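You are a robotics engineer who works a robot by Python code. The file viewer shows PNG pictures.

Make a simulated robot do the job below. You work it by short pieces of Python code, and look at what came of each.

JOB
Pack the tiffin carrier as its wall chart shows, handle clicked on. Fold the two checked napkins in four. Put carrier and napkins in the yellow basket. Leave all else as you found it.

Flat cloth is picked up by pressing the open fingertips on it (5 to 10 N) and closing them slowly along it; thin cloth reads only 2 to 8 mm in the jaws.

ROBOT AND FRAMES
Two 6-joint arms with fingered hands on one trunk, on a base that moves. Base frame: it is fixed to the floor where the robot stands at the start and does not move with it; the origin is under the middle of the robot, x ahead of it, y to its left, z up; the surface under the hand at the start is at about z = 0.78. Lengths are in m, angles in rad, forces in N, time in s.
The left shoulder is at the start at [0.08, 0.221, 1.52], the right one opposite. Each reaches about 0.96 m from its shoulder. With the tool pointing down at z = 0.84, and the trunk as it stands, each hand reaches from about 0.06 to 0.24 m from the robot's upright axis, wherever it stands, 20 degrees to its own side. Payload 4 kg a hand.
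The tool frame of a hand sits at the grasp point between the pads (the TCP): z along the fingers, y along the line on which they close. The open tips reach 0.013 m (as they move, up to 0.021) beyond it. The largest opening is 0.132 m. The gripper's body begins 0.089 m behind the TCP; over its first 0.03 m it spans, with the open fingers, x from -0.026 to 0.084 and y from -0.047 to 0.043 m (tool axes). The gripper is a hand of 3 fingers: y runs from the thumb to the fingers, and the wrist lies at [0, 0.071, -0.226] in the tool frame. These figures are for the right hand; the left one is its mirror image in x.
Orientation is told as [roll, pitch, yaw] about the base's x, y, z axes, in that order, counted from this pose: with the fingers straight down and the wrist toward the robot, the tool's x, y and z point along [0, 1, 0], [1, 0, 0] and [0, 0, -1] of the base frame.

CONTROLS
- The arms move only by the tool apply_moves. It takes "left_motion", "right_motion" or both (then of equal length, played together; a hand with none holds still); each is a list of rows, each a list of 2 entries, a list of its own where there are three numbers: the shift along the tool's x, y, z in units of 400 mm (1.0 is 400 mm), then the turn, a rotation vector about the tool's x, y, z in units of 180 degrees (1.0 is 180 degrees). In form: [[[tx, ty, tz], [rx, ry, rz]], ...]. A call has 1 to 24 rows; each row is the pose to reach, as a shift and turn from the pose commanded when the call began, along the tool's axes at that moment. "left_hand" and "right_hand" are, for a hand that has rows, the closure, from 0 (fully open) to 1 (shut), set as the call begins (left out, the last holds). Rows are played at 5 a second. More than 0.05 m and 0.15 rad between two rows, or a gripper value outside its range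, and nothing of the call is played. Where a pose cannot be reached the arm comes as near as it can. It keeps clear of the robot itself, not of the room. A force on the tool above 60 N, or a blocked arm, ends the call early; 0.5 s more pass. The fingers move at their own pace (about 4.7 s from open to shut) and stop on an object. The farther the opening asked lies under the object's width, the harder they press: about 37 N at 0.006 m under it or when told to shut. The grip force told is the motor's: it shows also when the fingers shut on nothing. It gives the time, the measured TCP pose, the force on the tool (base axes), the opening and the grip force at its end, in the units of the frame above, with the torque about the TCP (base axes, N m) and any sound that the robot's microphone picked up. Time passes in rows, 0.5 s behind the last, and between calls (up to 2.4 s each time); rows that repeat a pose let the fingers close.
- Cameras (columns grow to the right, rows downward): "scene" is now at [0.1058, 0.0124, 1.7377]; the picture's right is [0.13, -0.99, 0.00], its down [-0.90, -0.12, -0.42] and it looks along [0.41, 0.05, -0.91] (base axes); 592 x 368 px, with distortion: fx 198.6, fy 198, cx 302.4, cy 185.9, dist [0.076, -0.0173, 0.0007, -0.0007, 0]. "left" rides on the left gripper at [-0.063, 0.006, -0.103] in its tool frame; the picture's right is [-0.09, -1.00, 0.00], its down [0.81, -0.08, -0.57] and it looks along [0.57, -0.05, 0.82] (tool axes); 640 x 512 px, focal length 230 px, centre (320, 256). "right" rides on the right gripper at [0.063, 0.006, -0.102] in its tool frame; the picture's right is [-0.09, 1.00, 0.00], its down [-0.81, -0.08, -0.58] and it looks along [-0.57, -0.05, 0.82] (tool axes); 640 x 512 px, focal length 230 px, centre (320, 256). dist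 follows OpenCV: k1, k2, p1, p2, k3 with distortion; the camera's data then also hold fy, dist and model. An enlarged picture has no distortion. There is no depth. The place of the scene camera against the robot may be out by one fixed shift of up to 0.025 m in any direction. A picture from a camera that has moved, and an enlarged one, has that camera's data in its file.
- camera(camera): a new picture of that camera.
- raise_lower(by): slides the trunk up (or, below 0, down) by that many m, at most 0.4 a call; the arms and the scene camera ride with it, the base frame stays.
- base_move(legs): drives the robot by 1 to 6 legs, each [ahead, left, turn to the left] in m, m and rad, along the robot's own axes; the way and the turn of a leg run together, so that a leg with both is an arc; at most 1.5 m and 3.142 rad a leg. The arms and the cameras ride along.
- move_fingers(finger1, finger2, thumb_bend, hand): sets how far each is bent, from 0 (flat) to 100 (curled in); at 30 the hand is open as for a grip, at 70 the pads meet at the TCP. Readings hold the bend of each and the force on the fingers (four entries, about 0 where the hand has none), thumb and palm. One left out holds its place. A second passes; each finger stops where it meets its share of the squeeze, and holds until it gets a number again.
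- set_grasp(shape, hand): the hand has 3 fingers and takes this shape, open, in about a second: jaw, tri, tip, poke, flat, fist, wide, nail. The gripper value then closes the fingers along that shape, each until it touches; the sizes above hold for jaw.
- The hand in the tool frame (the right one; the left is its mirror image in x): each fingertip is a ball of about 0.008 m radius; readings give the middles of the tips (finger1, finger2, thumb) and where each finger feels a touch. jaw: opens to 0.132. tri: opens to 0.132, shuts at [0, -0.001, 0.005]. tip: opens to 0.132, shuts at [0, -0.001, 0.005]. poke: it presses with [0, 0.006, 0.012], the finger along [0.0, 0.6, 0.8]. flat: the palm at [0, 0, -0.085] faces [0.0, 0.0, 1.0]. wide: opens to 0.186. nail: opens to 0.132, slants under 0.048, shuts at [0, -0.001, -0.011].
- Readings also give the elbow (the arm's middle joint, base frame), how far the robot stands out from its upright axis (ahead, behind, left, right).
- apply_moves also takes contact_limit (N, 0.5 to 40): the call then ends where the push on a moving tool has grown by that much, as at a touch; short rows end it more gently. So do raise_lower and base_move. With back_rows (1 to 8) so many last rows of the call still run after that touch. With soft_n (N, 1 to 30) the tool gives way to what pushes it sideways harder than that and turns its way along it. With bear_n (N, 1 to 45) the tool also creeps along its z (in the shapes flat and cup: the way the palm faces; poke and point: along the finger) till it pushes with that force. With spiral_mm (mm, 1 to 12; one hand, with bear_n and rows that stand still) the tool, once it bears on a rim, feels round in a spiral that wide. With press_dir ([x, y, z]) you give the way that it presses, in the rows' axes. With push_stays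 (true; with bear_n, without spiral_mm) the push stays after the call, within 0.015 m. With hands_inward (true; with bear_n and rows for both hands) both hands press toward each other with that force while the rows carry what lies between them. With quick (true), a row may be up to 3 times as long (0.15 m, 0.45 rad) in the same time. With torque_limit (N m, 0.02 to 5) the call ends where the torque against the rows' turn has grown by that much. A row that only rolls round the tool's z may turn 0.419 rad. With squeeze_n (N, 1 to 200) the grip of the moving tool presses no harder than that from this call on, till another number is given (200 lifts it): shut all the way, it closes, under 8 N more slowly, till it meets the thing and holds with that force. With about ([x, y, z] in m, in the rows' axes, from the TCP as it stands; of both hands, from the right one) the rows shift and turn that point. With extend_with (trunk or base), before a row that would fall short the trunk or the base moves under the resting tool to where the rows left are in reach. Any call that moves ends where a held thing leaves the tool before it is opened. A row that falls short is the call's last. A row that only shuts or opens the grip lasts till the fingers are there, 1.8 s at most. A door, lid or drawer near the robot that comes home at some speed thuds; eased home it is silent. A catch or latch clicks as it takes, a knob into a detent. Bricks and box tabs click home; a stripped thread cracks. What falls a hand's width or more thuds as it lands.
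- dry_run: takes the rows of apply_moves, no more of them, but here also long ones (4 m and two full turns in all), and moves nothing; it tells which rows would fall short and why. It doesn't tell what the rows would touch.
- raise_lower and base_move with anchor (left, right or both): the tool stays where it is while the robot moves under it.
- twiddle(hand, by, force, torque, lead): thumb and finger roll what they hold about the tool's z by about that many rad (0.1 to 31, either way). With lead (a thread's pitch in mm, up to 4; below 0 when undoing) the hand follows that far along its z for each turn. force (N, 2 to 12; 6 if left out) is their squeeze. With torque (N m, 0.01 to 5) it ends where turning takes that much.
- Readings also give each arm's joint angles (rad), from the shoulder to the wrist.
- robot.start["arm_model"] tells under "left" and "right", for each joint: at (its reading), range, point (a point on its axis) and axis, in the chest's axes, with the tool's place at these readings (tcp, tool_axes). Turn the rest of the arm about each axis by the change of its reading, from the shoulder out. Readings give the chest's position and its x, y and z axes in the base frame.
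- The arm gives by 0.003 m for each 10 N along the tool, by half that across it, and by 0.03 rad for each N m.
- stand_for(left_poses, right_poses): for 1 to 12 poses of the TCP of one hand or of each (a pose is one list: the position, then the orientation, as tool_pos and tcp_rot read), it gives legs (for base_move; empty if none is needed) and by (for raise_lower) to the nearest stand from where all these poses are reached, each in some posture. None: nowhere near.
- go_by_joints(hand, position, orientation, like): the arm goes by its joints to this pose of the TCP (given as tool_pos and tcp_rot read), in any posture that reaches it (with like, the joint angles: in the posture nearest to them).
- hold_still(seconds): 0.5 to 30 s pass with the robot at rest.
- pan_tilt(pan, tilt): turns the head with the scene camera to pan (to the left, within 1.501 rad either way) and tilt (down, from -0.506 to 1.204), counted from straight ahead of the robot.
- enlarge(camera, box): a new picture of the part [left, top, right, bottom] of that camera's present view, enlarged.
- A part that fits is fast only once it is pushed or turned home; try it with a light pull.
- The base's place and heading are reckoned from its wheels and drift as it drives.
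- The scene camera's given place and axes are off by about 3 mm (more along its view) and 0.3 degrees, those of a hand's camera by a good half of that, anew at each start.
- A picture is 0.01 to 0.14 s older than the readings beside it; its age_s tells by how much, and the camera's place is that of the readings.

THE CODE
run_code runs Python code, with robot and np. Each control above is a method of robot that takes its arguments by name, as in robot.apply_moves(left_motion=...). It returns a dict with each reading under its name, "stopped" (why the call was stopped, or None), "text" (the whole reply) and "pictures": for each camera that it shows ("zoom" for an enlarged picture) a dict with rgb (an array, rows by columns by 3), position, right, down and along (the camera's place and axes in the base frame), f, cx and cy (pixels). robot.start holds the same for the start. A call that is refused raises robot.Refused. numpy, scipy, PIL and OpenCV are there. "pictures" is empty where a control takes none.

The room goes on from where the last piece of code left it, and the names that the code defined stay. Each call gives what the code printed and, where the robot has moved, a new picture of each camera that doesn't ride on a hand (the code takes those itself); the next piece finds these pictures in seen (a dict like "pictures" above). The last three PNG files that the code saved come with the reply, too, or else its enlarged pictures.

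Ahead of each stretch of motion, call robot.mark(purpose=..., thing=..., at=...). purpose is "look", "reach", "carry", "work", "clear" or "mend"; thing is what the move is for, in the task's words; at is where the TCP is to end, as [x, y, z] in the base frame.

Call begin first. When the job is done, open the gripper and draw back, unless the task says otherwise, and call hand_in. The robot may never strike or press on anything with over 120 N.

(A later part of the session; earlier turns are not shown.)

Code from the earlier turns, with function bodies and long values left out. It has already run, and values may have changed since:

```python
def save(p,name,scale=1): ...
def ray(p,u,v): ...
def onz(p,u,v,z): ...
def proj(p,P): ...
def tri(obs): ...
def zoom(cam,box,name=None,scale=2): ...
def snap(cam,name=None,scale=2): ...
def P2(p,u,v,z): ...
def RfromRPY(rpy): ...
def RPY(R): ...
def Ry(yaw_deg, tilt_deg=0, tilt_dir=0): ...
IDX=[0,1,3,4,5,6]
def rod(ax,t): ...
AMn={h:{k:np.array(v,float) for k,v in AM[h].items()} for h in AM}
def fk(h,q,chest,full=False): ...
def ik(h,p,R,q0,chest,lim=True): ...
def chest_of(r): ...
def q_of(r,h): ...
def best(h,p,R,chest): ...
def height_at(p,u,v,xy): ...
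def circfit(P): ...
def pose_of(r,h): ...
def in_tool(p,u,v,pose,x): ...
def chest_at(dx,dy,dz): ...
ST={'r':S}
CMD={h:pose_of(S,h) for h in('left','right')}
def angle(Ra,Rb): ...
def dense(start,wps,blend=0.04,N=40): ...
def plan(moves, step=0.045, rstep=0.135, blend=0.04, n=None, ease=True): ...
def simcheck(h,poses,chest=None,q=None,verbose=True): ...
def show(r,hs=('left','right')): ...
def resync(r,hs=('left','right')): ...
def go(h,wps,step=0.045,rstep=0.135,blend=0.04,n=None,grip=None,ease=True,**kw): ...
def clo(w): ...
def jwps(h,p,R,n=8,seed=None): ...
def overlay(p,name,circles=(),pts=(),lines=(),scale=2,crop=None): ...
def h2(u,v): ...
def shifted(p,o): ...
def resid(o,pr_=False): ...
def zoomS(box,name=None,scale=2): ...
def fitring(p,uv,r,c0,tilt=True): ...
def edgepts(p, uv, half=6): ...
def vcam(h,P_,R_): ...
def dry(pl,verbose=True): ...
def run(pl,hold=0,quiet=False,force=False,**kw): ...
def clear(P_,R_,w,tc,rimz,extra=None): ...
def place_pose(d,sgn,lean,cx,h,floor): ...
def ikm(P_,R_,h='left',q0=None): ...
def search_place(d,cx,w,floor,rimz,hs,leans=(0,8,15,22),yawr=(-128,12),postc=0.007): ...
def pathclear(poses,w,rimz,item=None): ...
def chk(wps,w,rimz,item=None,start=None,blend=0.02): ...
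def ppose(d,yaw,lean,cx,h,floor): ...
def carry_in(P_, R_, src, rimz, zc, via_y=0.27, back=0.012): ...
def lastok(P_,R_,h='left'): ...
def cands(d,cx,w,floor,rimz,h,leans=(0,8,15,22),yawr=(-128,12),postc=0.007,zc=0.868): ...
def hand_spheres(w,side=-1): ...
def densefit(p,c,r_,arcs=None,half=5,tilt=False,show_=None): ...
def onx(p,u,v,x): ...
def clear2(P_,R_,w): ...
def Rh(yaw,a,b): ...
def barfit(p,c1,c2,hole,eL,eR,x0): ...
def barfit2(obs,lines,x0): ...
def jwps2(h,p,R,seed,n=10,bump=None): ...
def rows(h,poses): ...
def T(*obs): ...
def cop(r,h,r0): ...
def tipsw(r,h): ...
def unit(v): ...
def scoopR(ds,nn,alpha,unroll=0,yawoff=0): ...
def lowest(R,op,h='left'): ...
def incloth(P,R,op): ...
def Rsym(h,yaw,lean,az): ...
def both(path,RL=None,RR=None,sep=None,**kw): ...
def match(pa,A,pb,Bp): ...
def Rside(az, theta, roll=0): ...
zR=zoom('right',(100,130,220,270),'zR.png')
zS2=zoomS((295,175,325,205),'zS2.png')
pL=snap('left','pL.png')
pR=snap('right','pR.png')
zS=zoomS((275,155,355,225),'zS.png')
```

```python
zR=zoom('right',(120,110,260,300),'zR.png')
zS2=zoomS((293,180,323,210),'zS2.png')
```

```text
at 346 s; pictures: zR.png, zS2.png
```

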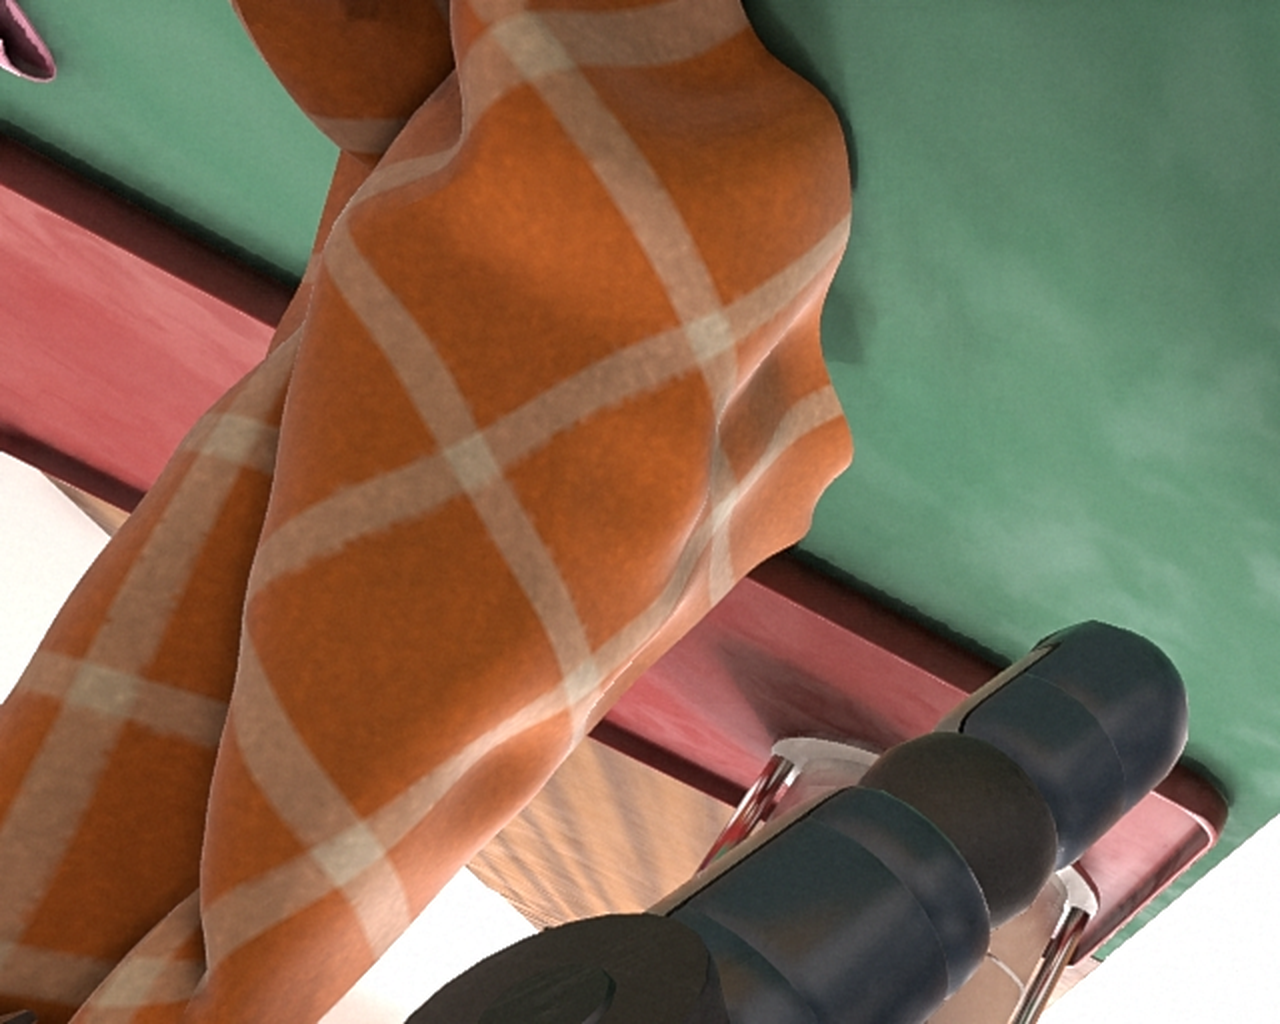

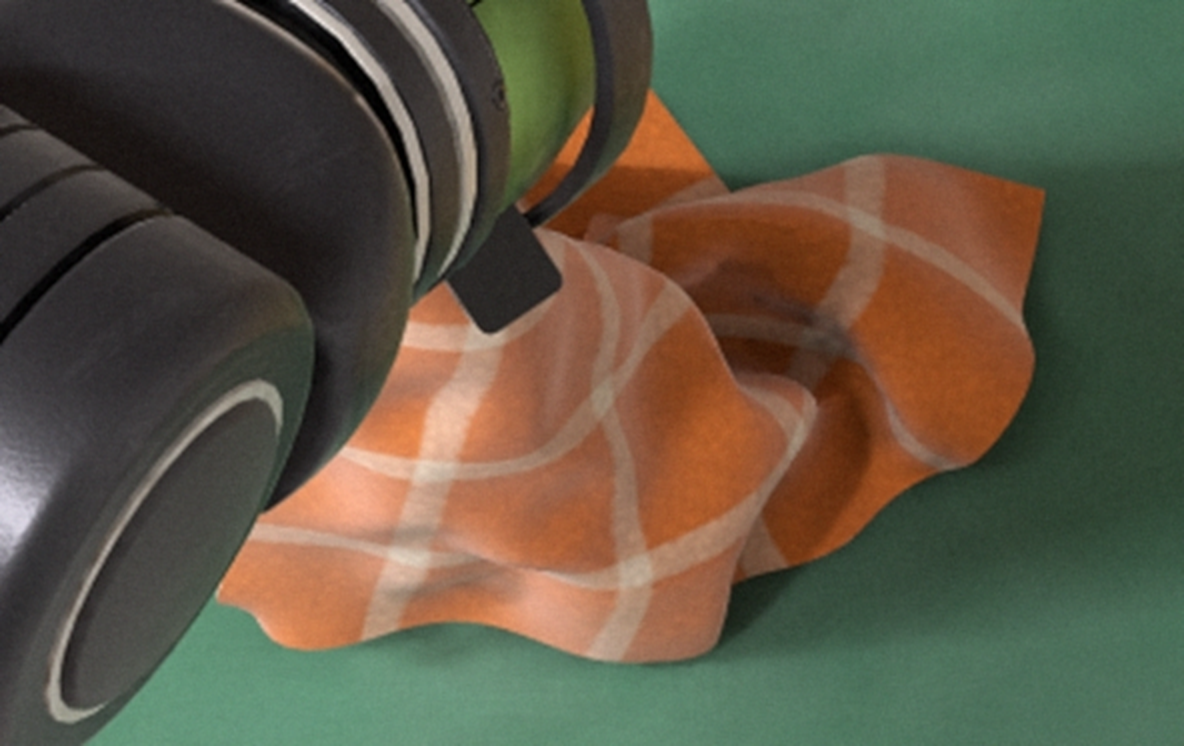

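```python
for nm,a,b in [('corner',(217,597),(800,541)),('edge s1',(250,533),(720,597)),('x11',(412,553),(722,510)),('side s1',(380,638),(835,403)),('x21',(432,470),(583,683)),('x31',(485,338),(345,850)),('x12',(637,573),(708,335)),('x22',(600,402),(470,457))]:
    print(nm,T((zS2,*a),(zR,*b)))
```

```text
corner (array([0.4242, 0.0508, 0.819 ]), [0.0, 0.0])
edge s1 (array([0.4294, 0.044 , 0.8443]), [0.0001, 0.0001])
x11 (array([0.431 , 0.0126, 0.8385]), [0.0003, 0.0003])
side s1 (array([0.4272, 0.0188, 0.7982]), [0.0002, 0.0002])
x21 (array([0.4305, 0.0083, 0.8865]), [0.0003, 0.0003])
x31 (array([ 0.4402, -0.0005,  0.9324]), [0.0008, 0.0008])
x12 (array([ 0.4369, -0.0314,  0.8281]), [0.0, 0.0])
x22 (array([ 0.457 , -0.0209,  0.8669]), [0.0007, 0.0007])
at 346 s; pictures: none, as the robot has not moved
```

```python
ch=chest_of(ST['r']);P=np.array([0.43,0.028,0.85])
for dy in(0,0.14,0.22):
  c=(ch[0]+[0,dy,0],ch[1])
  print('dy',dy,'left',simcheck('left',[CMD['left']],chest=c,verbose=False)[0].round(2))
  for yaw in(-105,-115,-125,-135):
    s=''
    for th in(40,55,70,85):
        R=Ry(yaw,th,yaw+90)
        res=[]
        for seed in([-0.5,0,1.3,-0.8,-0.8,2.2],[-0.5,0,1.3,1.5,0.8,0]):
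            q,e,m=ik('right',P,R,seed,c)
            res.append('%s'%(q[3:].round(1) if e<1e-3 else '--'))
        s+=' | %d %s %s'%(th,*res)
    print(yaw,s)
```

```text
dy 0 left [-0.45 -0.28  1.97  0.06 -0.71  2.57]
-105  | 40 [-0.6 -0.4  2.9] [ 2.6  0.4 -0.2] | 55 -- [1.7 0.4 0.5] | 70 -- [1.1 0.7 1. ] | 85 -- --
-115  | 40 -- [2.3 0.5 0.2] | 55 -- [1.7 0.6 0.6] | 70 -- [1.3 0.9 0.9] | 85 -- --
-125  | 40 -- [2.2 0.7 0.4] | 55 -- [1.8 0.8 0.7] | 70 -- -- | 85 -- --
-135  | 40 -- [2.1 0.8 0.6] | 55 -- [1.8 1.  0.8] | 70 -- -- | 85 -- --
dy 0.14 left [-0.81 -0.05  1.76 -0.37 -0.78  3.  ]
-105  | 40 [ 0.3 -0.3  1.9] -- | 55 -- [1.4 0.1 0.6] | 70 -- [0.7 0.5 1.2] | 85 -- [0.5 0.9 1.3]
-115  | 40 [-0.4 -0.3  2.7] [ 2.7  0.3 -0.4] | 55 -- [1.6 0.4 0.5] | 70 -- [1.1 0.7 1. ] | 85 -- [0.9 1.  1.2]
-125  | 40 -- [2.4 0.5 0.1] | 55 -- [1.7 0.6 0.6] | 70 -- [1.3 0.9 0.9] | 85 -- [1.1 1.2 1.1]
-135  | 40 -- [2.2 0.7 0.3] | 55 -- [1.8 0.8 0.6] | 70 -- [1.5 1.  0.8] | 85 -- --
dy 0.22 left [-0.94  0.12  1.58 -0.51 -0.82  3.  ]
-105  | 40 [ 0.9 -0.5  1.1] -- | 55 -- [ 1.8 -0.2  0.1] | 70 [-0.1  0.4  1.9] [-0.1  0.4  1.9] | 85 -- [0.  0.9 1.6]
-115  | 40 [ 0.4 -0.3  1.8] -- | 55 -- [1.3 0.1 0.8] | 70 -- [0.7 0.5 1.2] | 85 -- [0.5 0.9 1.3]
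-125  | 40 [-0.4 -0.3  2.7] [ 2.7  0.3 -0.5] | 55 -- [1.6 0.4 0.6] | 70 -- [1.1 0.7 1. ] | 85 -- [0.9 1.  1.1]
-135  | 40 -- [2.3 0.5 0.1] | 55 -- [1.7 0.6 0.6] | 70 -- [1.4 0.9 0.9] | 85 -- [1.1 1.2 1.1]
at 346 s; pictures: none, as the robot has not moved
```

```python
print(IDX, AMn['right']['range'].round(2))
E1=np.array([0.4294,0.044,0.8443]);ee=unit(np.array([0.1,-0.25,0.96]));ds=unit(np.array([0.05,-0.98,-0.18]));nn=unit(np.cross(ds,ee));print(nn)
Pe=E1+0.007*ee
ch=chest_of(ST['r'])
for yaw in(-117,-122):
  for th in(55,62,68):
    R=Ry(yaw,th,yaw+90)
    for nm,p in(('pre',np.array([0.385,0.04,0.868])),('fin',Pe+0.014*ds)):
        q,e,m=ik('right',p,R,[-0.5,0,1.3,1.5,0.8,0.5],ch)
        print(yaw,th,nm,'e %.3f m %.2f'%(e,m),q.round(2))
q0=q_of(ST['r'],'right');print(q0)
```

```text
[0, 1, 3, 4, 5, 6] [[-1.87  1.87]
 [-1.15  2.16]
 [ 0.    0.  ]
 [ 0.03  2.57]
 [-2.86  2.86]
 [-2.01  2.01]
 [-3.    3.  ]]
[-0.9941 -0.0666  0.0862]
-117 55 pre e 0.000 m 0.64 [-1.23  0.02  1.15  1.83  0.82  0.56]
-117 55 fin e 0.000 m 0.77 [-1.09  0.08  1.01  1.72  0.68  0.63]
-117 62 pre e 0.000 m 0.60 [-1.27  0.07  1.01  1.67  0.89  0.67]
-117 62 fin e 0.000 m 0.73 [-1.13  0.13  0.86  1.52  0.77  0.79]
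-117 68 pre e 0.000 m 0.57 [-1.3   0.12  0.86  1.54  0.97  0.77]
-117 68 fin e 0.000 m 0.63 [-1.16  0.21  0.66  1.36  0.87  0.92]
-122 55 pre e 0.000 m 0.63 [-1.24  0.07  1.09  1.84  0.9   0.6 ]
-122 55 fin e 0.000 m 0.76 [-1.11  0.13  0.95  1.74  0.77  0.68]
-122 62 pre e 0.000 m 0.59 [-1.27  0.13  0.94  1.69  0.97  0.7 ]
-122 62 fin e 0.000 m 0.72 [-1.15  0.2   0.77  1.55  0.86  0.82]
-122 68 pre e 0.000 m 0.57 [-1.3   0.19  0.77  1.57  1.04  0.8 ]
-122 68 fin e 0.000 m 0.49 [-1.17  0.3   0.52  1.4   0.96  0.97]
[ 0.25  -0.482  1.765  1.276 -1.058  1.895]
at 346 s; pictures: none, as the robot has not moved
```

```python
Rg=Ry(-120,60,-30)
ppre=np.array([0.385,0.036,0.868])
qg,e,m=ik('right',ppre,Rg,[-1.2,0,1.1,1.5,0.8,0.5],ch)
def jpath(h,qs,n,chest):
    qs=np.array(qs);t=np.linspace(0,1,len(qs));s=np.linspace(0,1,n+1)[1:];s=s-0.5*np.sin(2*np.pi*s)/(2*np.pi)
    from scipy.interpolate import CubicSpline
    cs=CubicSpline(t,qs,bc_type='natural')
    return [fk(h,cs(x),chest) for x in s],[cs(x) for x in s]
ps,qs=jpath('right',[q0,qg],14,ch)
for (p,R),q in zip(ps,qs): print(p.round(3),q.round(2),(p+R@[0.075,0,-0.1]).round(3))
print('model err',fk('right',q0,ch)[0]-CMD['right'][0])
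print(dry({'right':ps}))
```

```text
[ 0.338 -0.148  0.892] [ 0.19 -0.46  1.74  1.29 -0.99  1.85] [ 0.37  -0.254  0.95 ]
[ 0.356 -0.144  0.884] [ 0.13 -0.44  1.71  1.31 -0.9   1.8 ] [ 0.384 -0.247  0.949]
[ 0.377 -0.137  0.876] [ 0.04 -0.41  1.66  1.34 -0.79  1.73] [ 0.402 -0.237  0.948]
[ 0.402 -0.126  0.867] [-0.06 -0.37  1.61  1.37 -0.65  1.64] [ 0.42  -0.22   0.947]
[ 0.427 -0.111  0.858] [-0.19 -0.32  1.55  1.41 -0.48  1.53] [ 0.439 -0.197  0.947]
[ 0.449 -0.09   0.85 ] [-0.34 -0.26  1.47  1.45 -0.28  1.41] [ 0.452 -0.167  0.948]
[ 0.463 -0.067  0.843] [-0.5  -0.2   1.4   1.5  -0.07  1.28] [ 0.457 -0.13   0.951]
[ 0.467 -0.042  0.84 ] [-0.66 -0.15  1.32  1.55  0.14  1.14] [ 0.452 -0.09   0.955]
[ 0.46  -0.019  0.841] [-0.81 -0.09  1.25  1.59  0.33  1.02] [ 0.438 -0.051  0.96 ]
[ 0.446 -0.001  0.845] [-0.94 -0.04  1.18  1.63  0.5   0.91] [ 0.418 -0.016  0.965]
[0.43  0.013 0.85 ] [-1.05 -0.    1.13  1.67  0.65  0.83] [0.397 0.011 0.971]
[0.413 0.023 0.856] [-1.14  0.03  1.09  1.69  0.76  0.76] [0.376 0.032 0.975]
[0.399 0.031 0.862] [-1.2   0.05  1.06  1.71  0.84  0.7 ] [0.359 0.048 0.979]
[0.385 0.036 0.868] [-1.26  0.07  1.03  1.73  0.92  0.66] [0.342 0.061 0.983]
model err [-0.0022 -0.002   0.0016]
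True
at 346 s; pictures: scene
```

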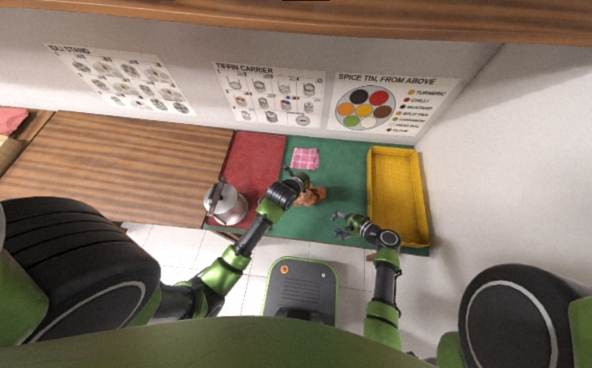

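```python
from scipy.optimize import least_squares
from scipy.interpolate import CubicSpline
def wpath(h,pts,wr,n,chest,qa,ease=0.5):
    # TCP through pts, wrist joints through wr; arm joints solved
    s=np.linspace(0,1,n+1)[1:];s=s-ease*np.sin(2*np.pi*s)/(2*np.pi)
    cp=CubicSpline(np.linspace(0,1,len(pts)),np.array(pts,float),bc_type='natural');cw=CubicSpline(np.linspace(0,1,len(wr)),np.array(wr,float),bc_type='natural')
    out=[];qs=[];qa=np.array(qa[:3])
    for x in s:
        f=lambda a: fk(h,np.r_[a,cw(x)],chest)[0]-cp(x)
        sol=least_squares(f,qa);qa=sol.x;q=np.r_[qa,cw(x)]
        out.append((cp(x),fk(h,q,chest)[1]));qs.append(q)
    return out,qs
ps,qs=wpath('right',[CMD['right'][0],(0.365,-0.06,0.885),ppre],[q0[3:],qg[3:]],14,ch,q0)
ps[-1]=(ppre,Rg)
prev=CMD['right']
for (p,R),q in zip(ps,qs):
    pp,RR,pts,axs=fk('right',q,ch,True)
    print(p.round(3),q.round(2),'cam',(p+R@[0.075,0,-0.1]).round(3),'wrist',pts[4].round(2),'elb',pts[2].round(2),'%.3f'%angle(prev[1],R));prev=(p,R)
print(dry({'right':ps}))
```

```text
[ 0.329 -0.143  0.896] [ 0.18 -0.49  1.76  1.29 -0.99  1.85] cam [ 0.362 -0.248  0.954] wrist [ 0.24 -0.29  1.06] elb [-0.07 -0.24  1.19] 0.064
[ 0.332 -0.135  0.895] [ 0.11 -0.5   1.77  1.31 -0.9   1.8 ] cam [ 0.363 -0.238  0.959] wrist [ 0.24 -0.28  1.06] elb [-0.07 -0.25  1.19] 0.069
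[ 0.337 -0.125  0.894] [ 0.01 -0.51  1.78  1.34 -0.79  1.73] cam [ 0.365 -0.224  0.965] wrist [ 0.24 -0.26  1.06] elb [-0.08 -0.26  1.19] 0.087
[ 0.343 -0.113  0.892] [-0.12 -0.52  1.78  1.37 -0.65  1.64] cam [ 0.367 -0.206  0.972] wrist [ 0.23 -0.24  1.05] elb [-0.08 -0.28  1.19] 0.109
[ 0.351 -0.097  0.89 ] [-0.29 -0.51  1.76  1.41 -0.48  1.53] cam [ 0.368 -0.183  0.979] wrist [ 0.23 -0.22  1.05] elb [-0.07 -0.31  1.19] 0.129
[ 0.358 -0.079  0.888] [-0.47 -0.5   1.74  1.45 -0.28  1.41] cam [ 0.368 -0.156  0.986] wrist [ 0.22 -0.19  1.05] elb [-0.06 -0.33  1.19] 0.143
[ 0.365 -0.06   0.885] [-0.65 -0.46  1.69  1.5  -0.07  1.28] cam [ 0.365 -0.126  0.991] wrist [ 0.21 -0.16  1.04] elb [-0.03 -0.34  1.19] 0.150
[ 0.371 -0.04   0.882] [-0.83 -0.41  1.63  1.55  0.14  1.14] cam [ 0.36  -0.094  0.994] wrist [ 0.2  -0.12  1.03] elb [-0.01 -0.35  1.18] 0.149
[ 0.375 -0.021  0.879] [-0.97 -0.34  1.55  1.59  0.33  1.02] cam [ 0.355 -0.062  0.995] wrist [ 0.2  -0.08  1.02] elb [ 0.02 -0.34  1.17] 0.143
[ 0.378 -0.005  0.876] [-1.08 -0.26  1.46  1.63  0.5   0.91] cam [ 0.349 -0.031  0.994] wrist [ 0.19 -0.04  1.01] elb [ 0.04 -0.31  1.17] 0.134
[0.381 0.009 0.873] [-1.16 -0.17  1.36  1.67  0.65  0.83] cam [ 0.345 -0.003  0.992] wrist [ 0.18 -0.01  1.  ] elb [ 0.06 -0.29  1.16] 0.123
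[0.383 0.02  0.871] [-1.21 -0.09  1.25  1.69  0.76  0.76] cam [0.343 0.021 0.99 ] wrist [0.18 0.02 0.99] elb [ 0.07 -0.26  1.16] 0.110
[0.384 0.029 0.869] [-1.24 -0.01  1.14  1.71  0.84  0.7 ] cam [0.342 0.041 0.987] wrist [0.18 0.05 0.99] elb [ 0.08 -0.23  1.16] 0.098
[0.385 0.036 0.868] [-1.26  0.07  1.03  1.73  0.92  0.66] cam [0.342 0.061 0.983] wrist [0.18 0.07 0.98] elb [ 0.09 -0.2   1.17] 0.097
True
at 346 s; pictures: scene
```

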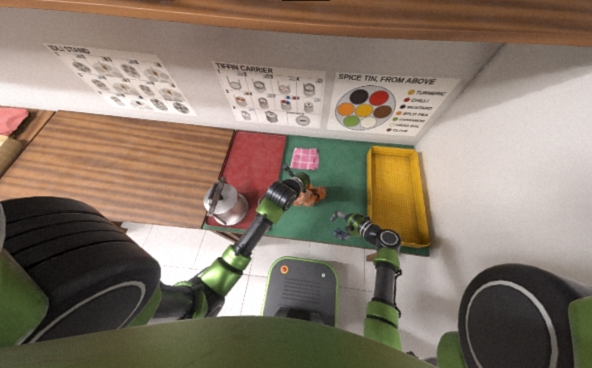

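```python
ps,qs=wpath('right',[CMD['right'][0],(0.365,-0.06,0.885),ppre],[q0[3:],qg[3:]],16,ch,q0)
ps[-1]=(ppre,Rg)
robot.mark(purpose='reach',thing='second corner of the orange napkin',at=list(map(float,ppre)))
r=run({'right':ps},hold=1,right_hand=float(clo(0.046)))
print(q_of(r,'right').round(2))
pL=snap('left','pL.png'); pR=snap('right','pR.png'); zS=zoomS((270,165,350,235),'zS.png')
```

```text
right pos [0.3848 0.0368 0.868 ] rot [  60.1    0.  -120. ] F [0.2, -2.1, 1.1] T [0.21, 0.26, 0.32] open 0.046 grip 0.1 ff [0.1, 0.1, 0.1, 0.1, 0.0, 0.0] err [-0.0002  0.0008  0.    ] 0.002
t 349.3 stopped None ["right joints allow a turn about the tool's z of: [0.873, -2.618]"] chest z 1.5398
[-1.27  0.06  1.04  1.73  0.92  0.66]
at 349 s; pictures: scene, pL.png, pR.png, zS.png
```

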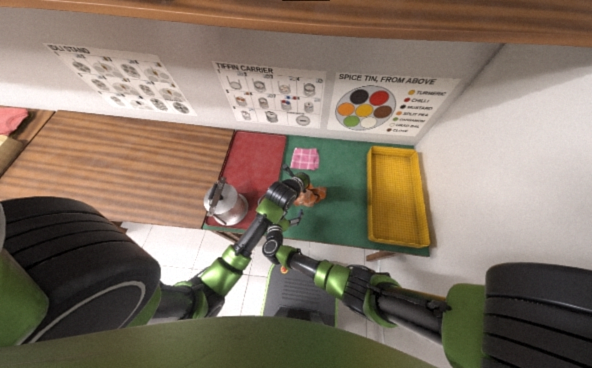

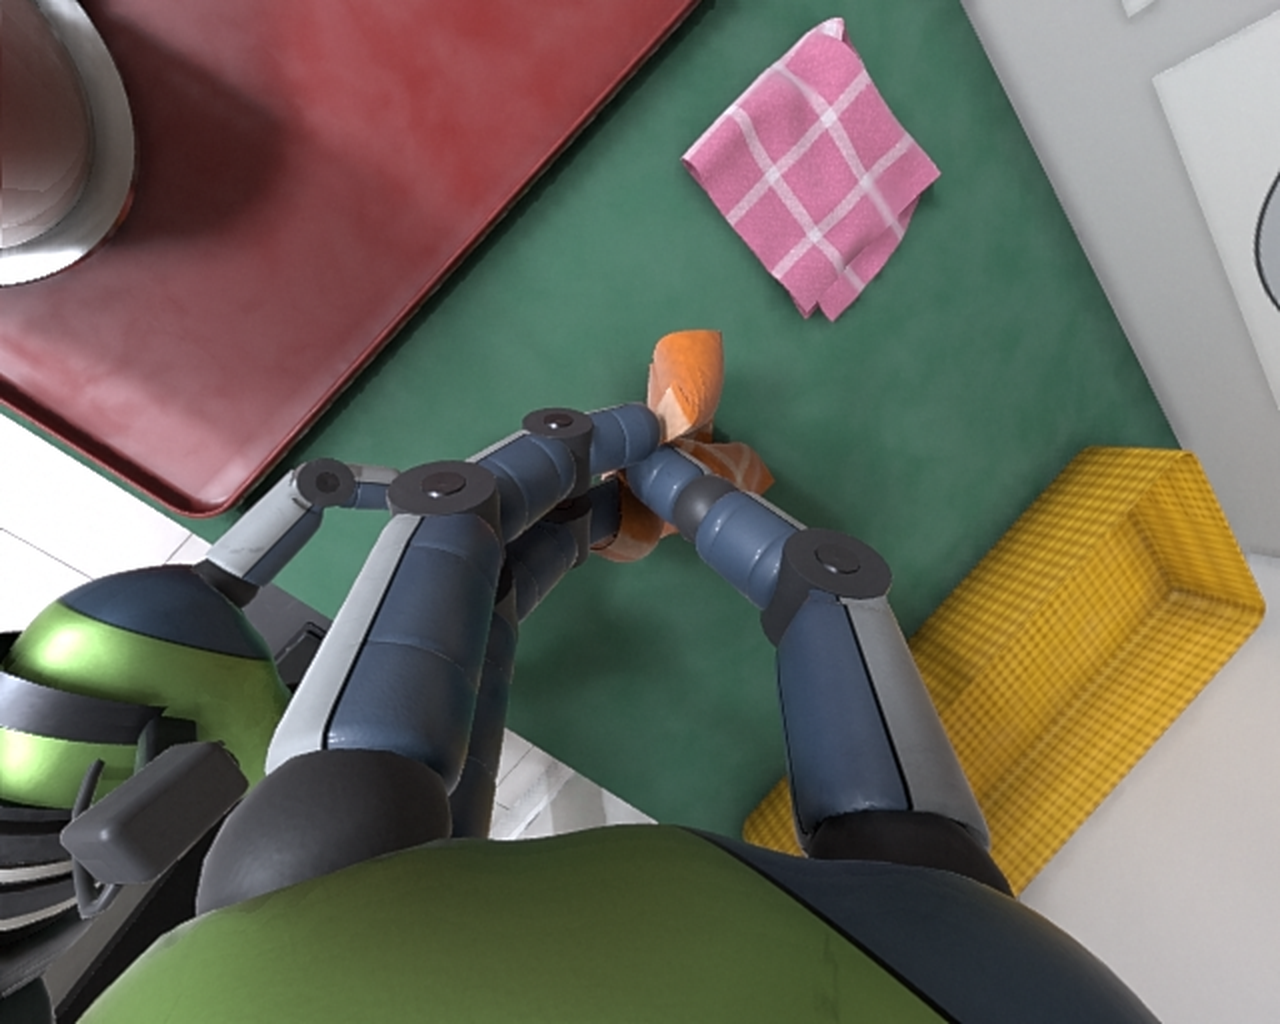

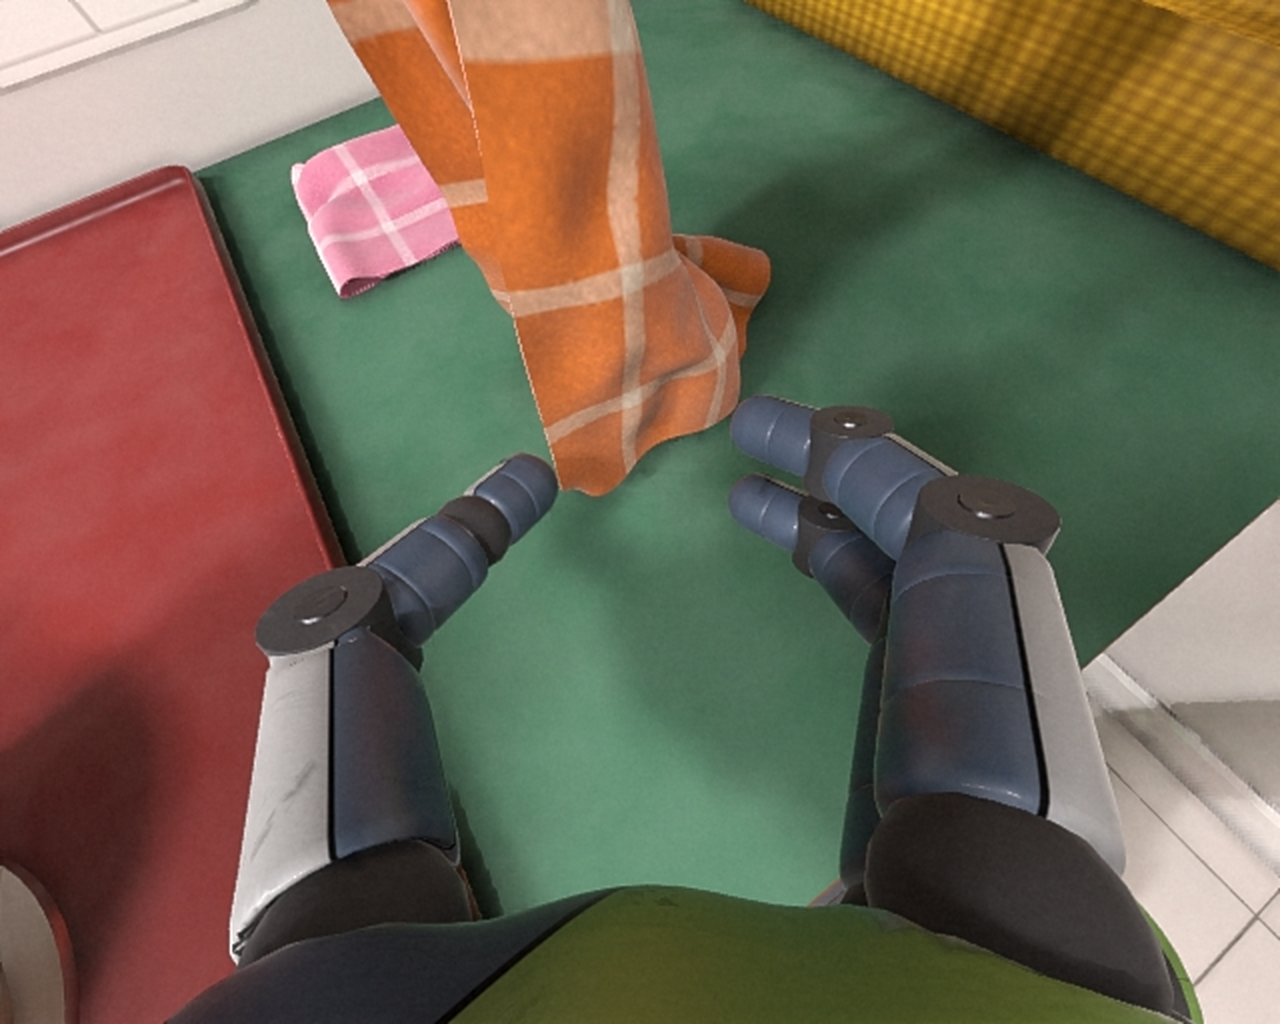

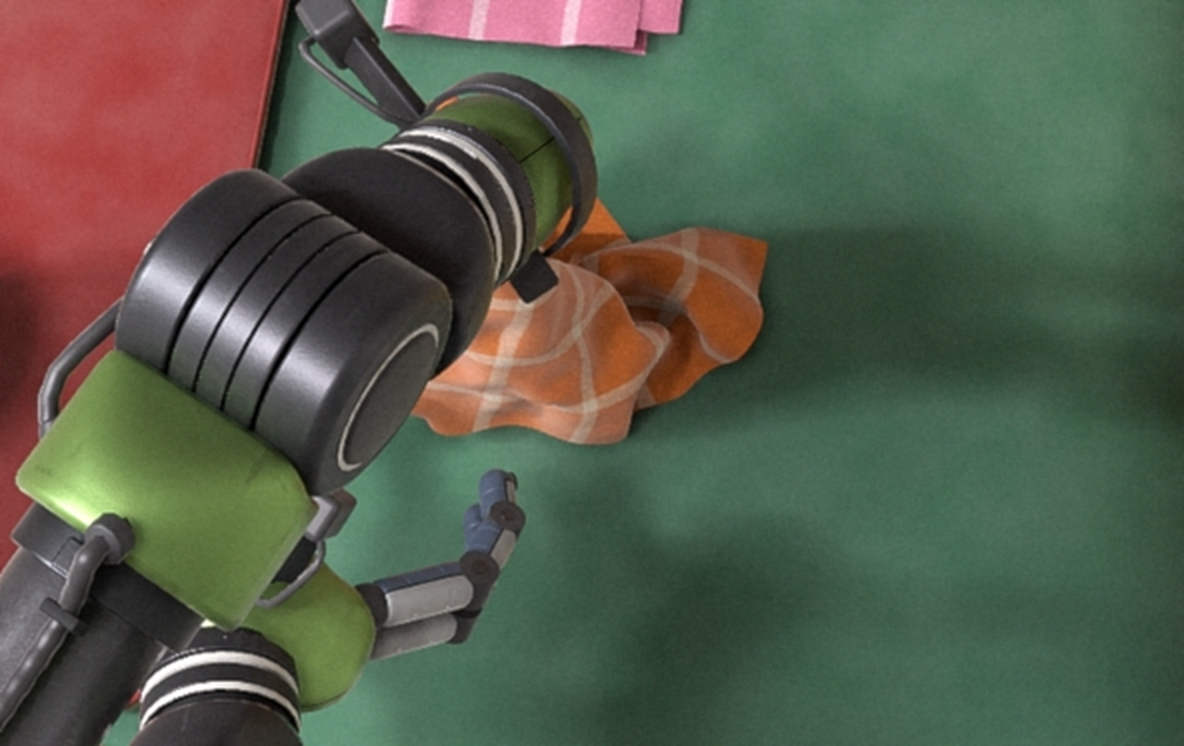

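```python
print(T((zS2,250,533),(pR,548,436)),T((zR,720,597),(pR,548,436)),T((zS2,412,553),(pR,630,402)),T((zR,800,541),(pR,560,489)))
E1=T((zR,720,597),(pR,548,436),(zS2,250,533))[0]
Pe=E1+0.008*ee
Rg2=Ry(-121,63,-31)
def tcp_from_thumb(t,R,op): return t+(op/2+0.0085)*R[:,1]-0.004*R[:,2]
pA=tcp_from_thumb(Pe-0.016*ds-0.018*nn,Rg2,0.046);pB=tcp_from_thumb(Pe+0.016*ds-0.017*nn,Rg2,0.046)
print(pA,pB)
robot.mark(purpose='reach',thing='second corner of the orange napkin',at=list(map(float,pB)))
r=go('right',[(pA,Rg2),(pB,Rg2)],step=0.014,blend=0.008,hold=1)
pR=snap('right','pR.png'); zS=zoomS((290,180,330,215),'zS.png')
```

```text
(array([0.4302, 0.0456, 0.8441]), [0.0018, 0.0018]) (array([0.4309, 0.0471, 0.8436]), [0.0007, 0.0007]) (array([0.4331, 0.013 , 0.835 ]), [0.0005, 0.0005]) (array([0.4251, 0.0522, 0.8187]), [0.0007, 0.0007])
[0.4288 0.0353 0.8548] [0.4294 0.0038 0.8491]
right pos [0.43   0.0046 0.8495] rot [  63.     0.2 -120.9] F [0.2, -2.0, 1.0] T [0.21, 0.28, 0.31] open 0.046 grip 0.0 ff [0.0, 0.0, 0.0, 0.1, 0.0, 0.0] err [0.0006 0.0008 0.0004] 0.004
t 351.1 stopped None ["right joints allow a turn about the tool's z of: [0.524, -2.443]"] chest z 1.5398
at 351 s; pictures: scene, pR.png, zS.png
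```

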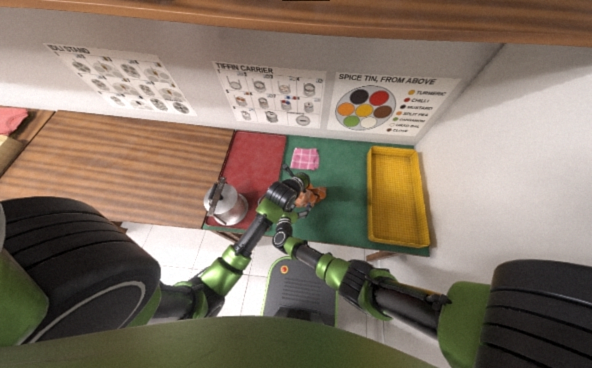

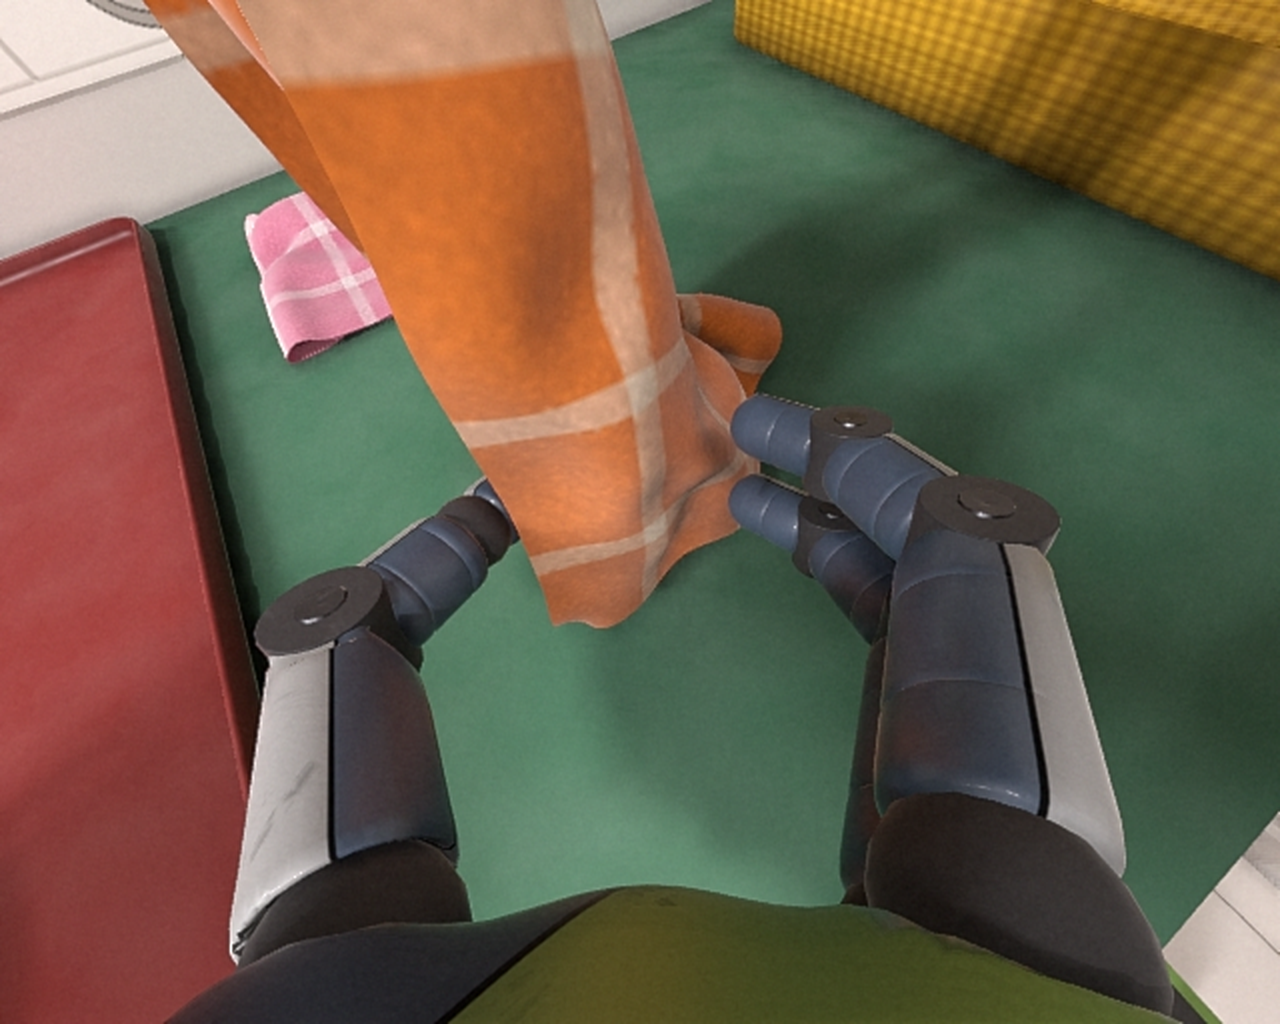

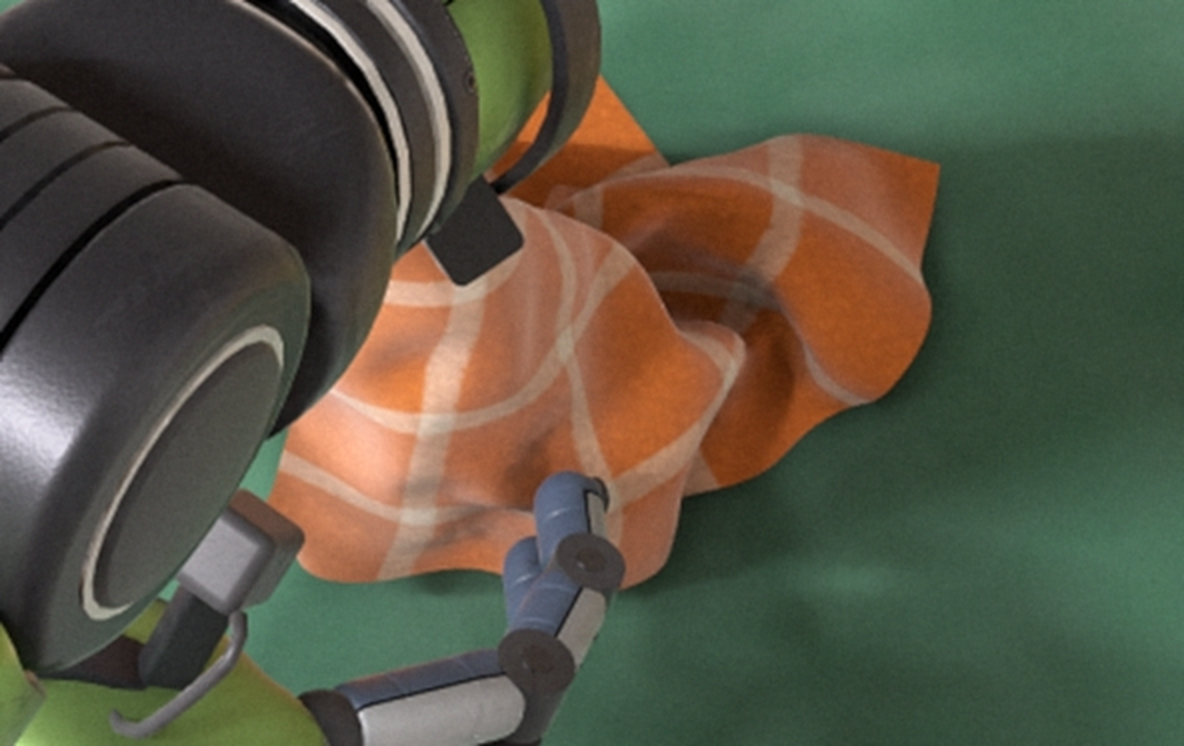

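```python
a=T((zS,282,461),(pR,535,565));b=T((zS,417,515),(pR,656,535));c=T((zS,337,392),(pR,466,435));d=T((zS,432,422),(pR,645,388));print(a,b,c,d)
print(tipsw(r,'right'))
Rm=CMD['right'][1];pm=CMD['right'][0]
for x in(a,b,c,d):print((Rm.T@(x[0]-pm)).round(4))
```

```text
(array([0.4301, 0.0385, 0.8427]), [0.0003, 0.0003]) (array([0.4221, 0.0067, 0.8374]), [0.0011, 0.0011]) (array([0.4285, 0.0295, 0.8956]), [0.0046, 0.0046]) (array([0.4255, 0.0034, 0.8896]), [0.0009, 0.0009])
[array([ 0.4232, -0.027 ,  0.8577]), array([ 0.4127, -0.0216,  0.8355]), array([0.4495, 0.0304, 0.8474])]
[-0.0135 -0.0301 -0.0125]
[-0.0139  0.0013 -0.0016]
[ 0.0351 -0.0215 -0.0336]
[ 0.0347  0.0024 -0.0212]
at 351 s; pictures: none, as the robot has not moved
```

```python
pC=pm-0.016*Rm[:,1]-0.005*Rm[:,2]
robot.mark(purpose='reach',thing='pinch the second corner of the orange napkin',at=list(map(float,pC)))
r=go('right',[(pC,Rm)],n=7,ease=False,hold=4,grip=1.0,squeeze_n=20)
pR=snap('right','pR.png'); zS=zoomS((290,180,330,215),'zS.png')
```

```text
right pos [0.4342 0.0205 0.852 ] rot [  63.1    0.2 -120.9] F [0.1, -2.5, 0.8] T [0.2, 0.24, 0.42] open 0.0 grip 20.2 ff [0.0, 0.1, 0.0, 0.0, 0.1, 0.1] err [0.0004 0.0006 0.0007] 0.004
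t 354.0 stopped None ["right joints allow a turn about the tool's z of: [0.524, -2.269]"] chest z 1.5398
at 354 s; pictures: scene, pR.png, zS.png
```

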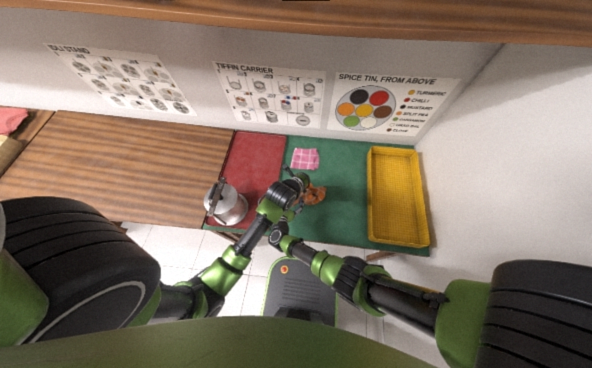

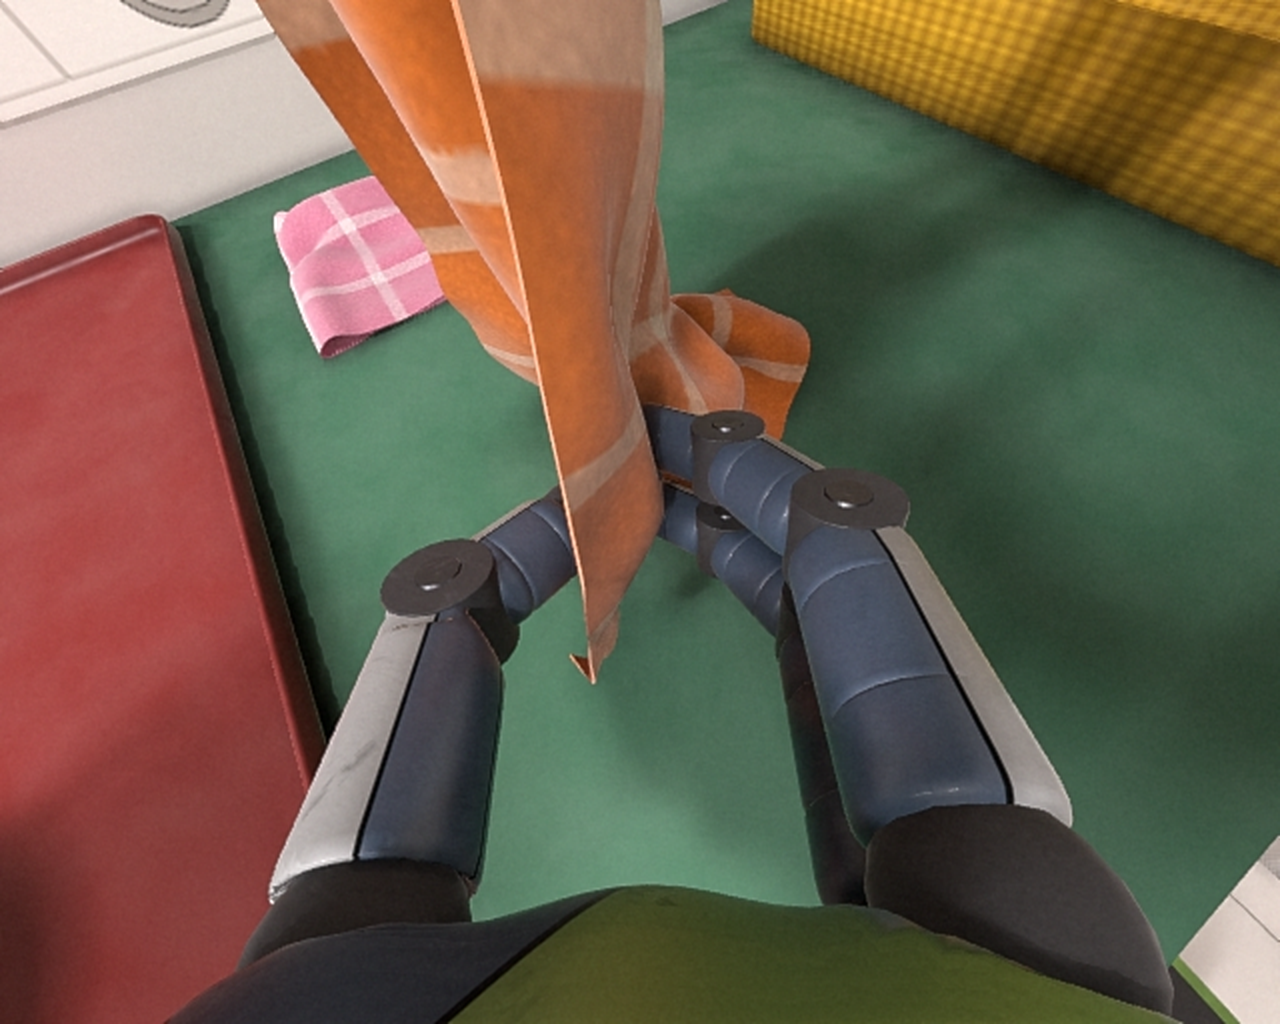

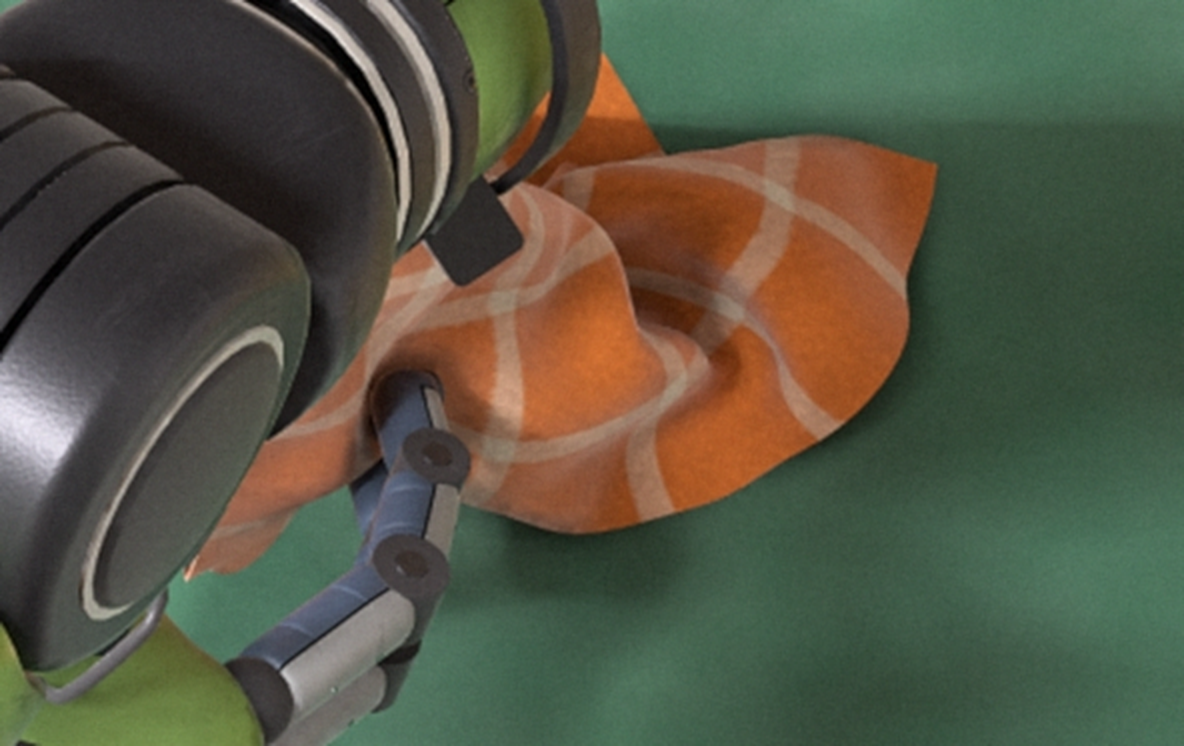

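```python
zR=zoom('right',(240,170,390,360),'zR.png')
Rm=CMD['right'][1];pm=CMD['right'][0]
a=T((zS,188,580),(pR,594,683));print(a,(Rm.T@(a[0]-pm)).round(4))
a=T((zS,265,441),(pR,567,497));print(a,(Rm.T@(a[0]-pm)).round(4))
a=T((zS,215,533),(pR,588,640));print(a,(Rm.T@(a[0]-pm)).round(4))
```

```text
(array([0.4039, 0.0572, 0.8283]), [0.0002, 0.0002]) [-0.0409 -0.0166 -0.0296]
(array([0.4182, 0.0403, 0.8889]), [0.0014, 0.0014]) [ 0.0226 -0.0095 -0.0384]
(array([0.4129, 0.0524, 0.8355]), [0.0007, 0.0007]) [-0.0299 -0.0171 -0.0237]
at 354 s; pictures: zR.png
```

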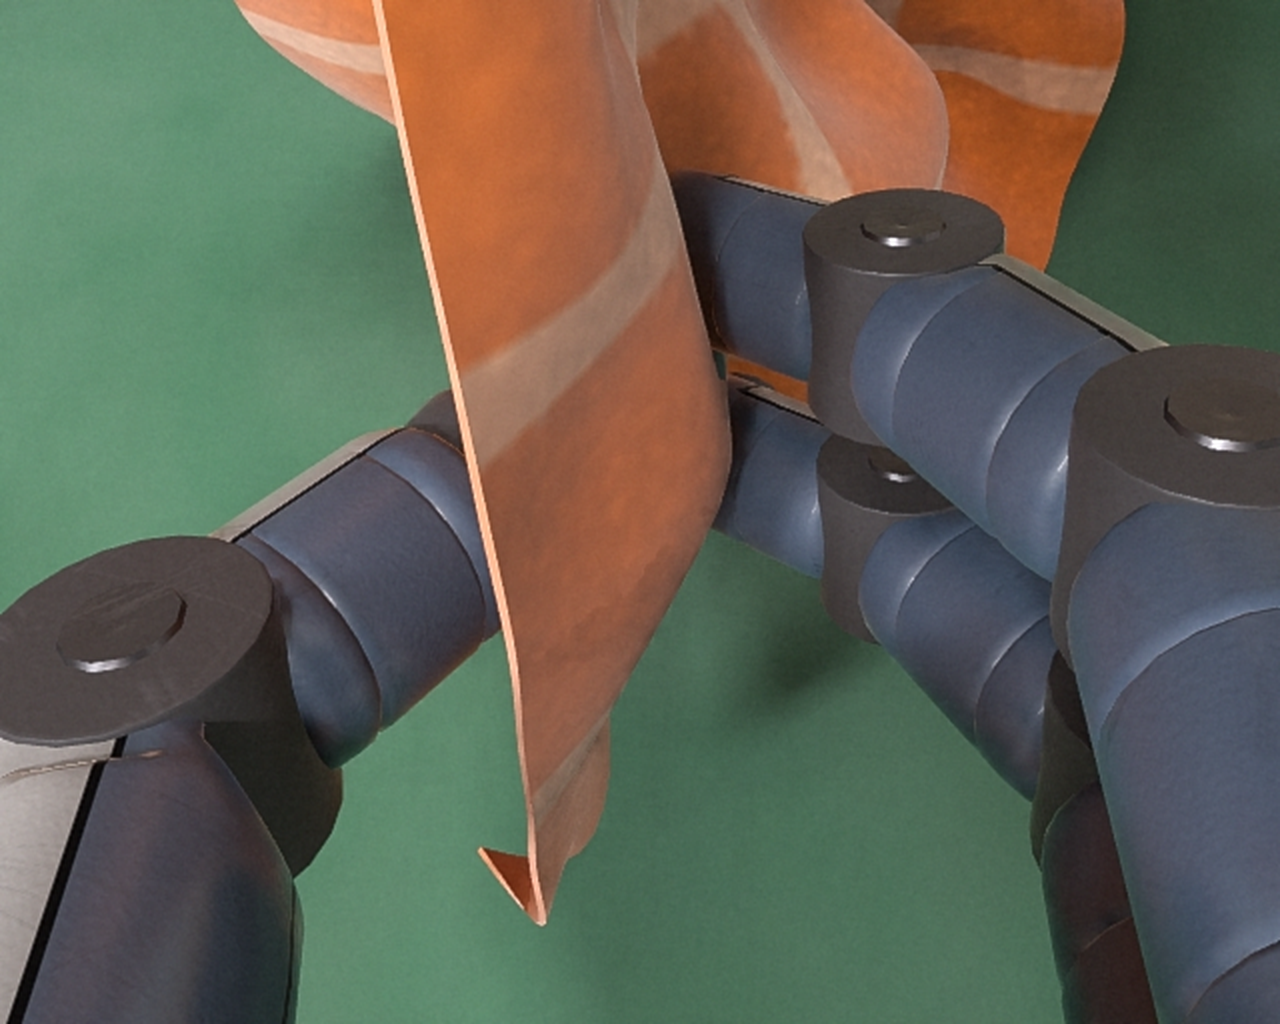

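```python
pD=pm+Rm@np.array([-0.006,-0.007,-0.022])
robot.mark(purpose='mend',thing='slide the pinch nearer the napkin edge',at=list(map(float,pD)))
rows_=[(pm,Rm)]*2+[(pm+(pD-pm)*k/4,Rm) for k in(1,2,3,4)]
r=run({'right':rows_},right_hand=float(clo(0.009)))
pR=snap('right','pR.png'); zS=zoomS((290,180,330,215),'zS.png')
```

```text
right pos [0.4183 0.0378 0.8558] rot [  63.1    0.1 -120.9] F [0.2, -2.1, 1.1] T [0.21, 0.25, 0.35] open 0.006 grip 1.3 ff [0.0, 0.0, 0.0, 0.0, 0.0, 0.1] err [-0.      0.0004 -0.0002] 0.003
t 356.4 stopped None ["right joints allow a turn about the tool's z of: [0.524, -2.269]"] chest z 1.5398
at 357 s; pictures: scene, pR.png, zS.png
```

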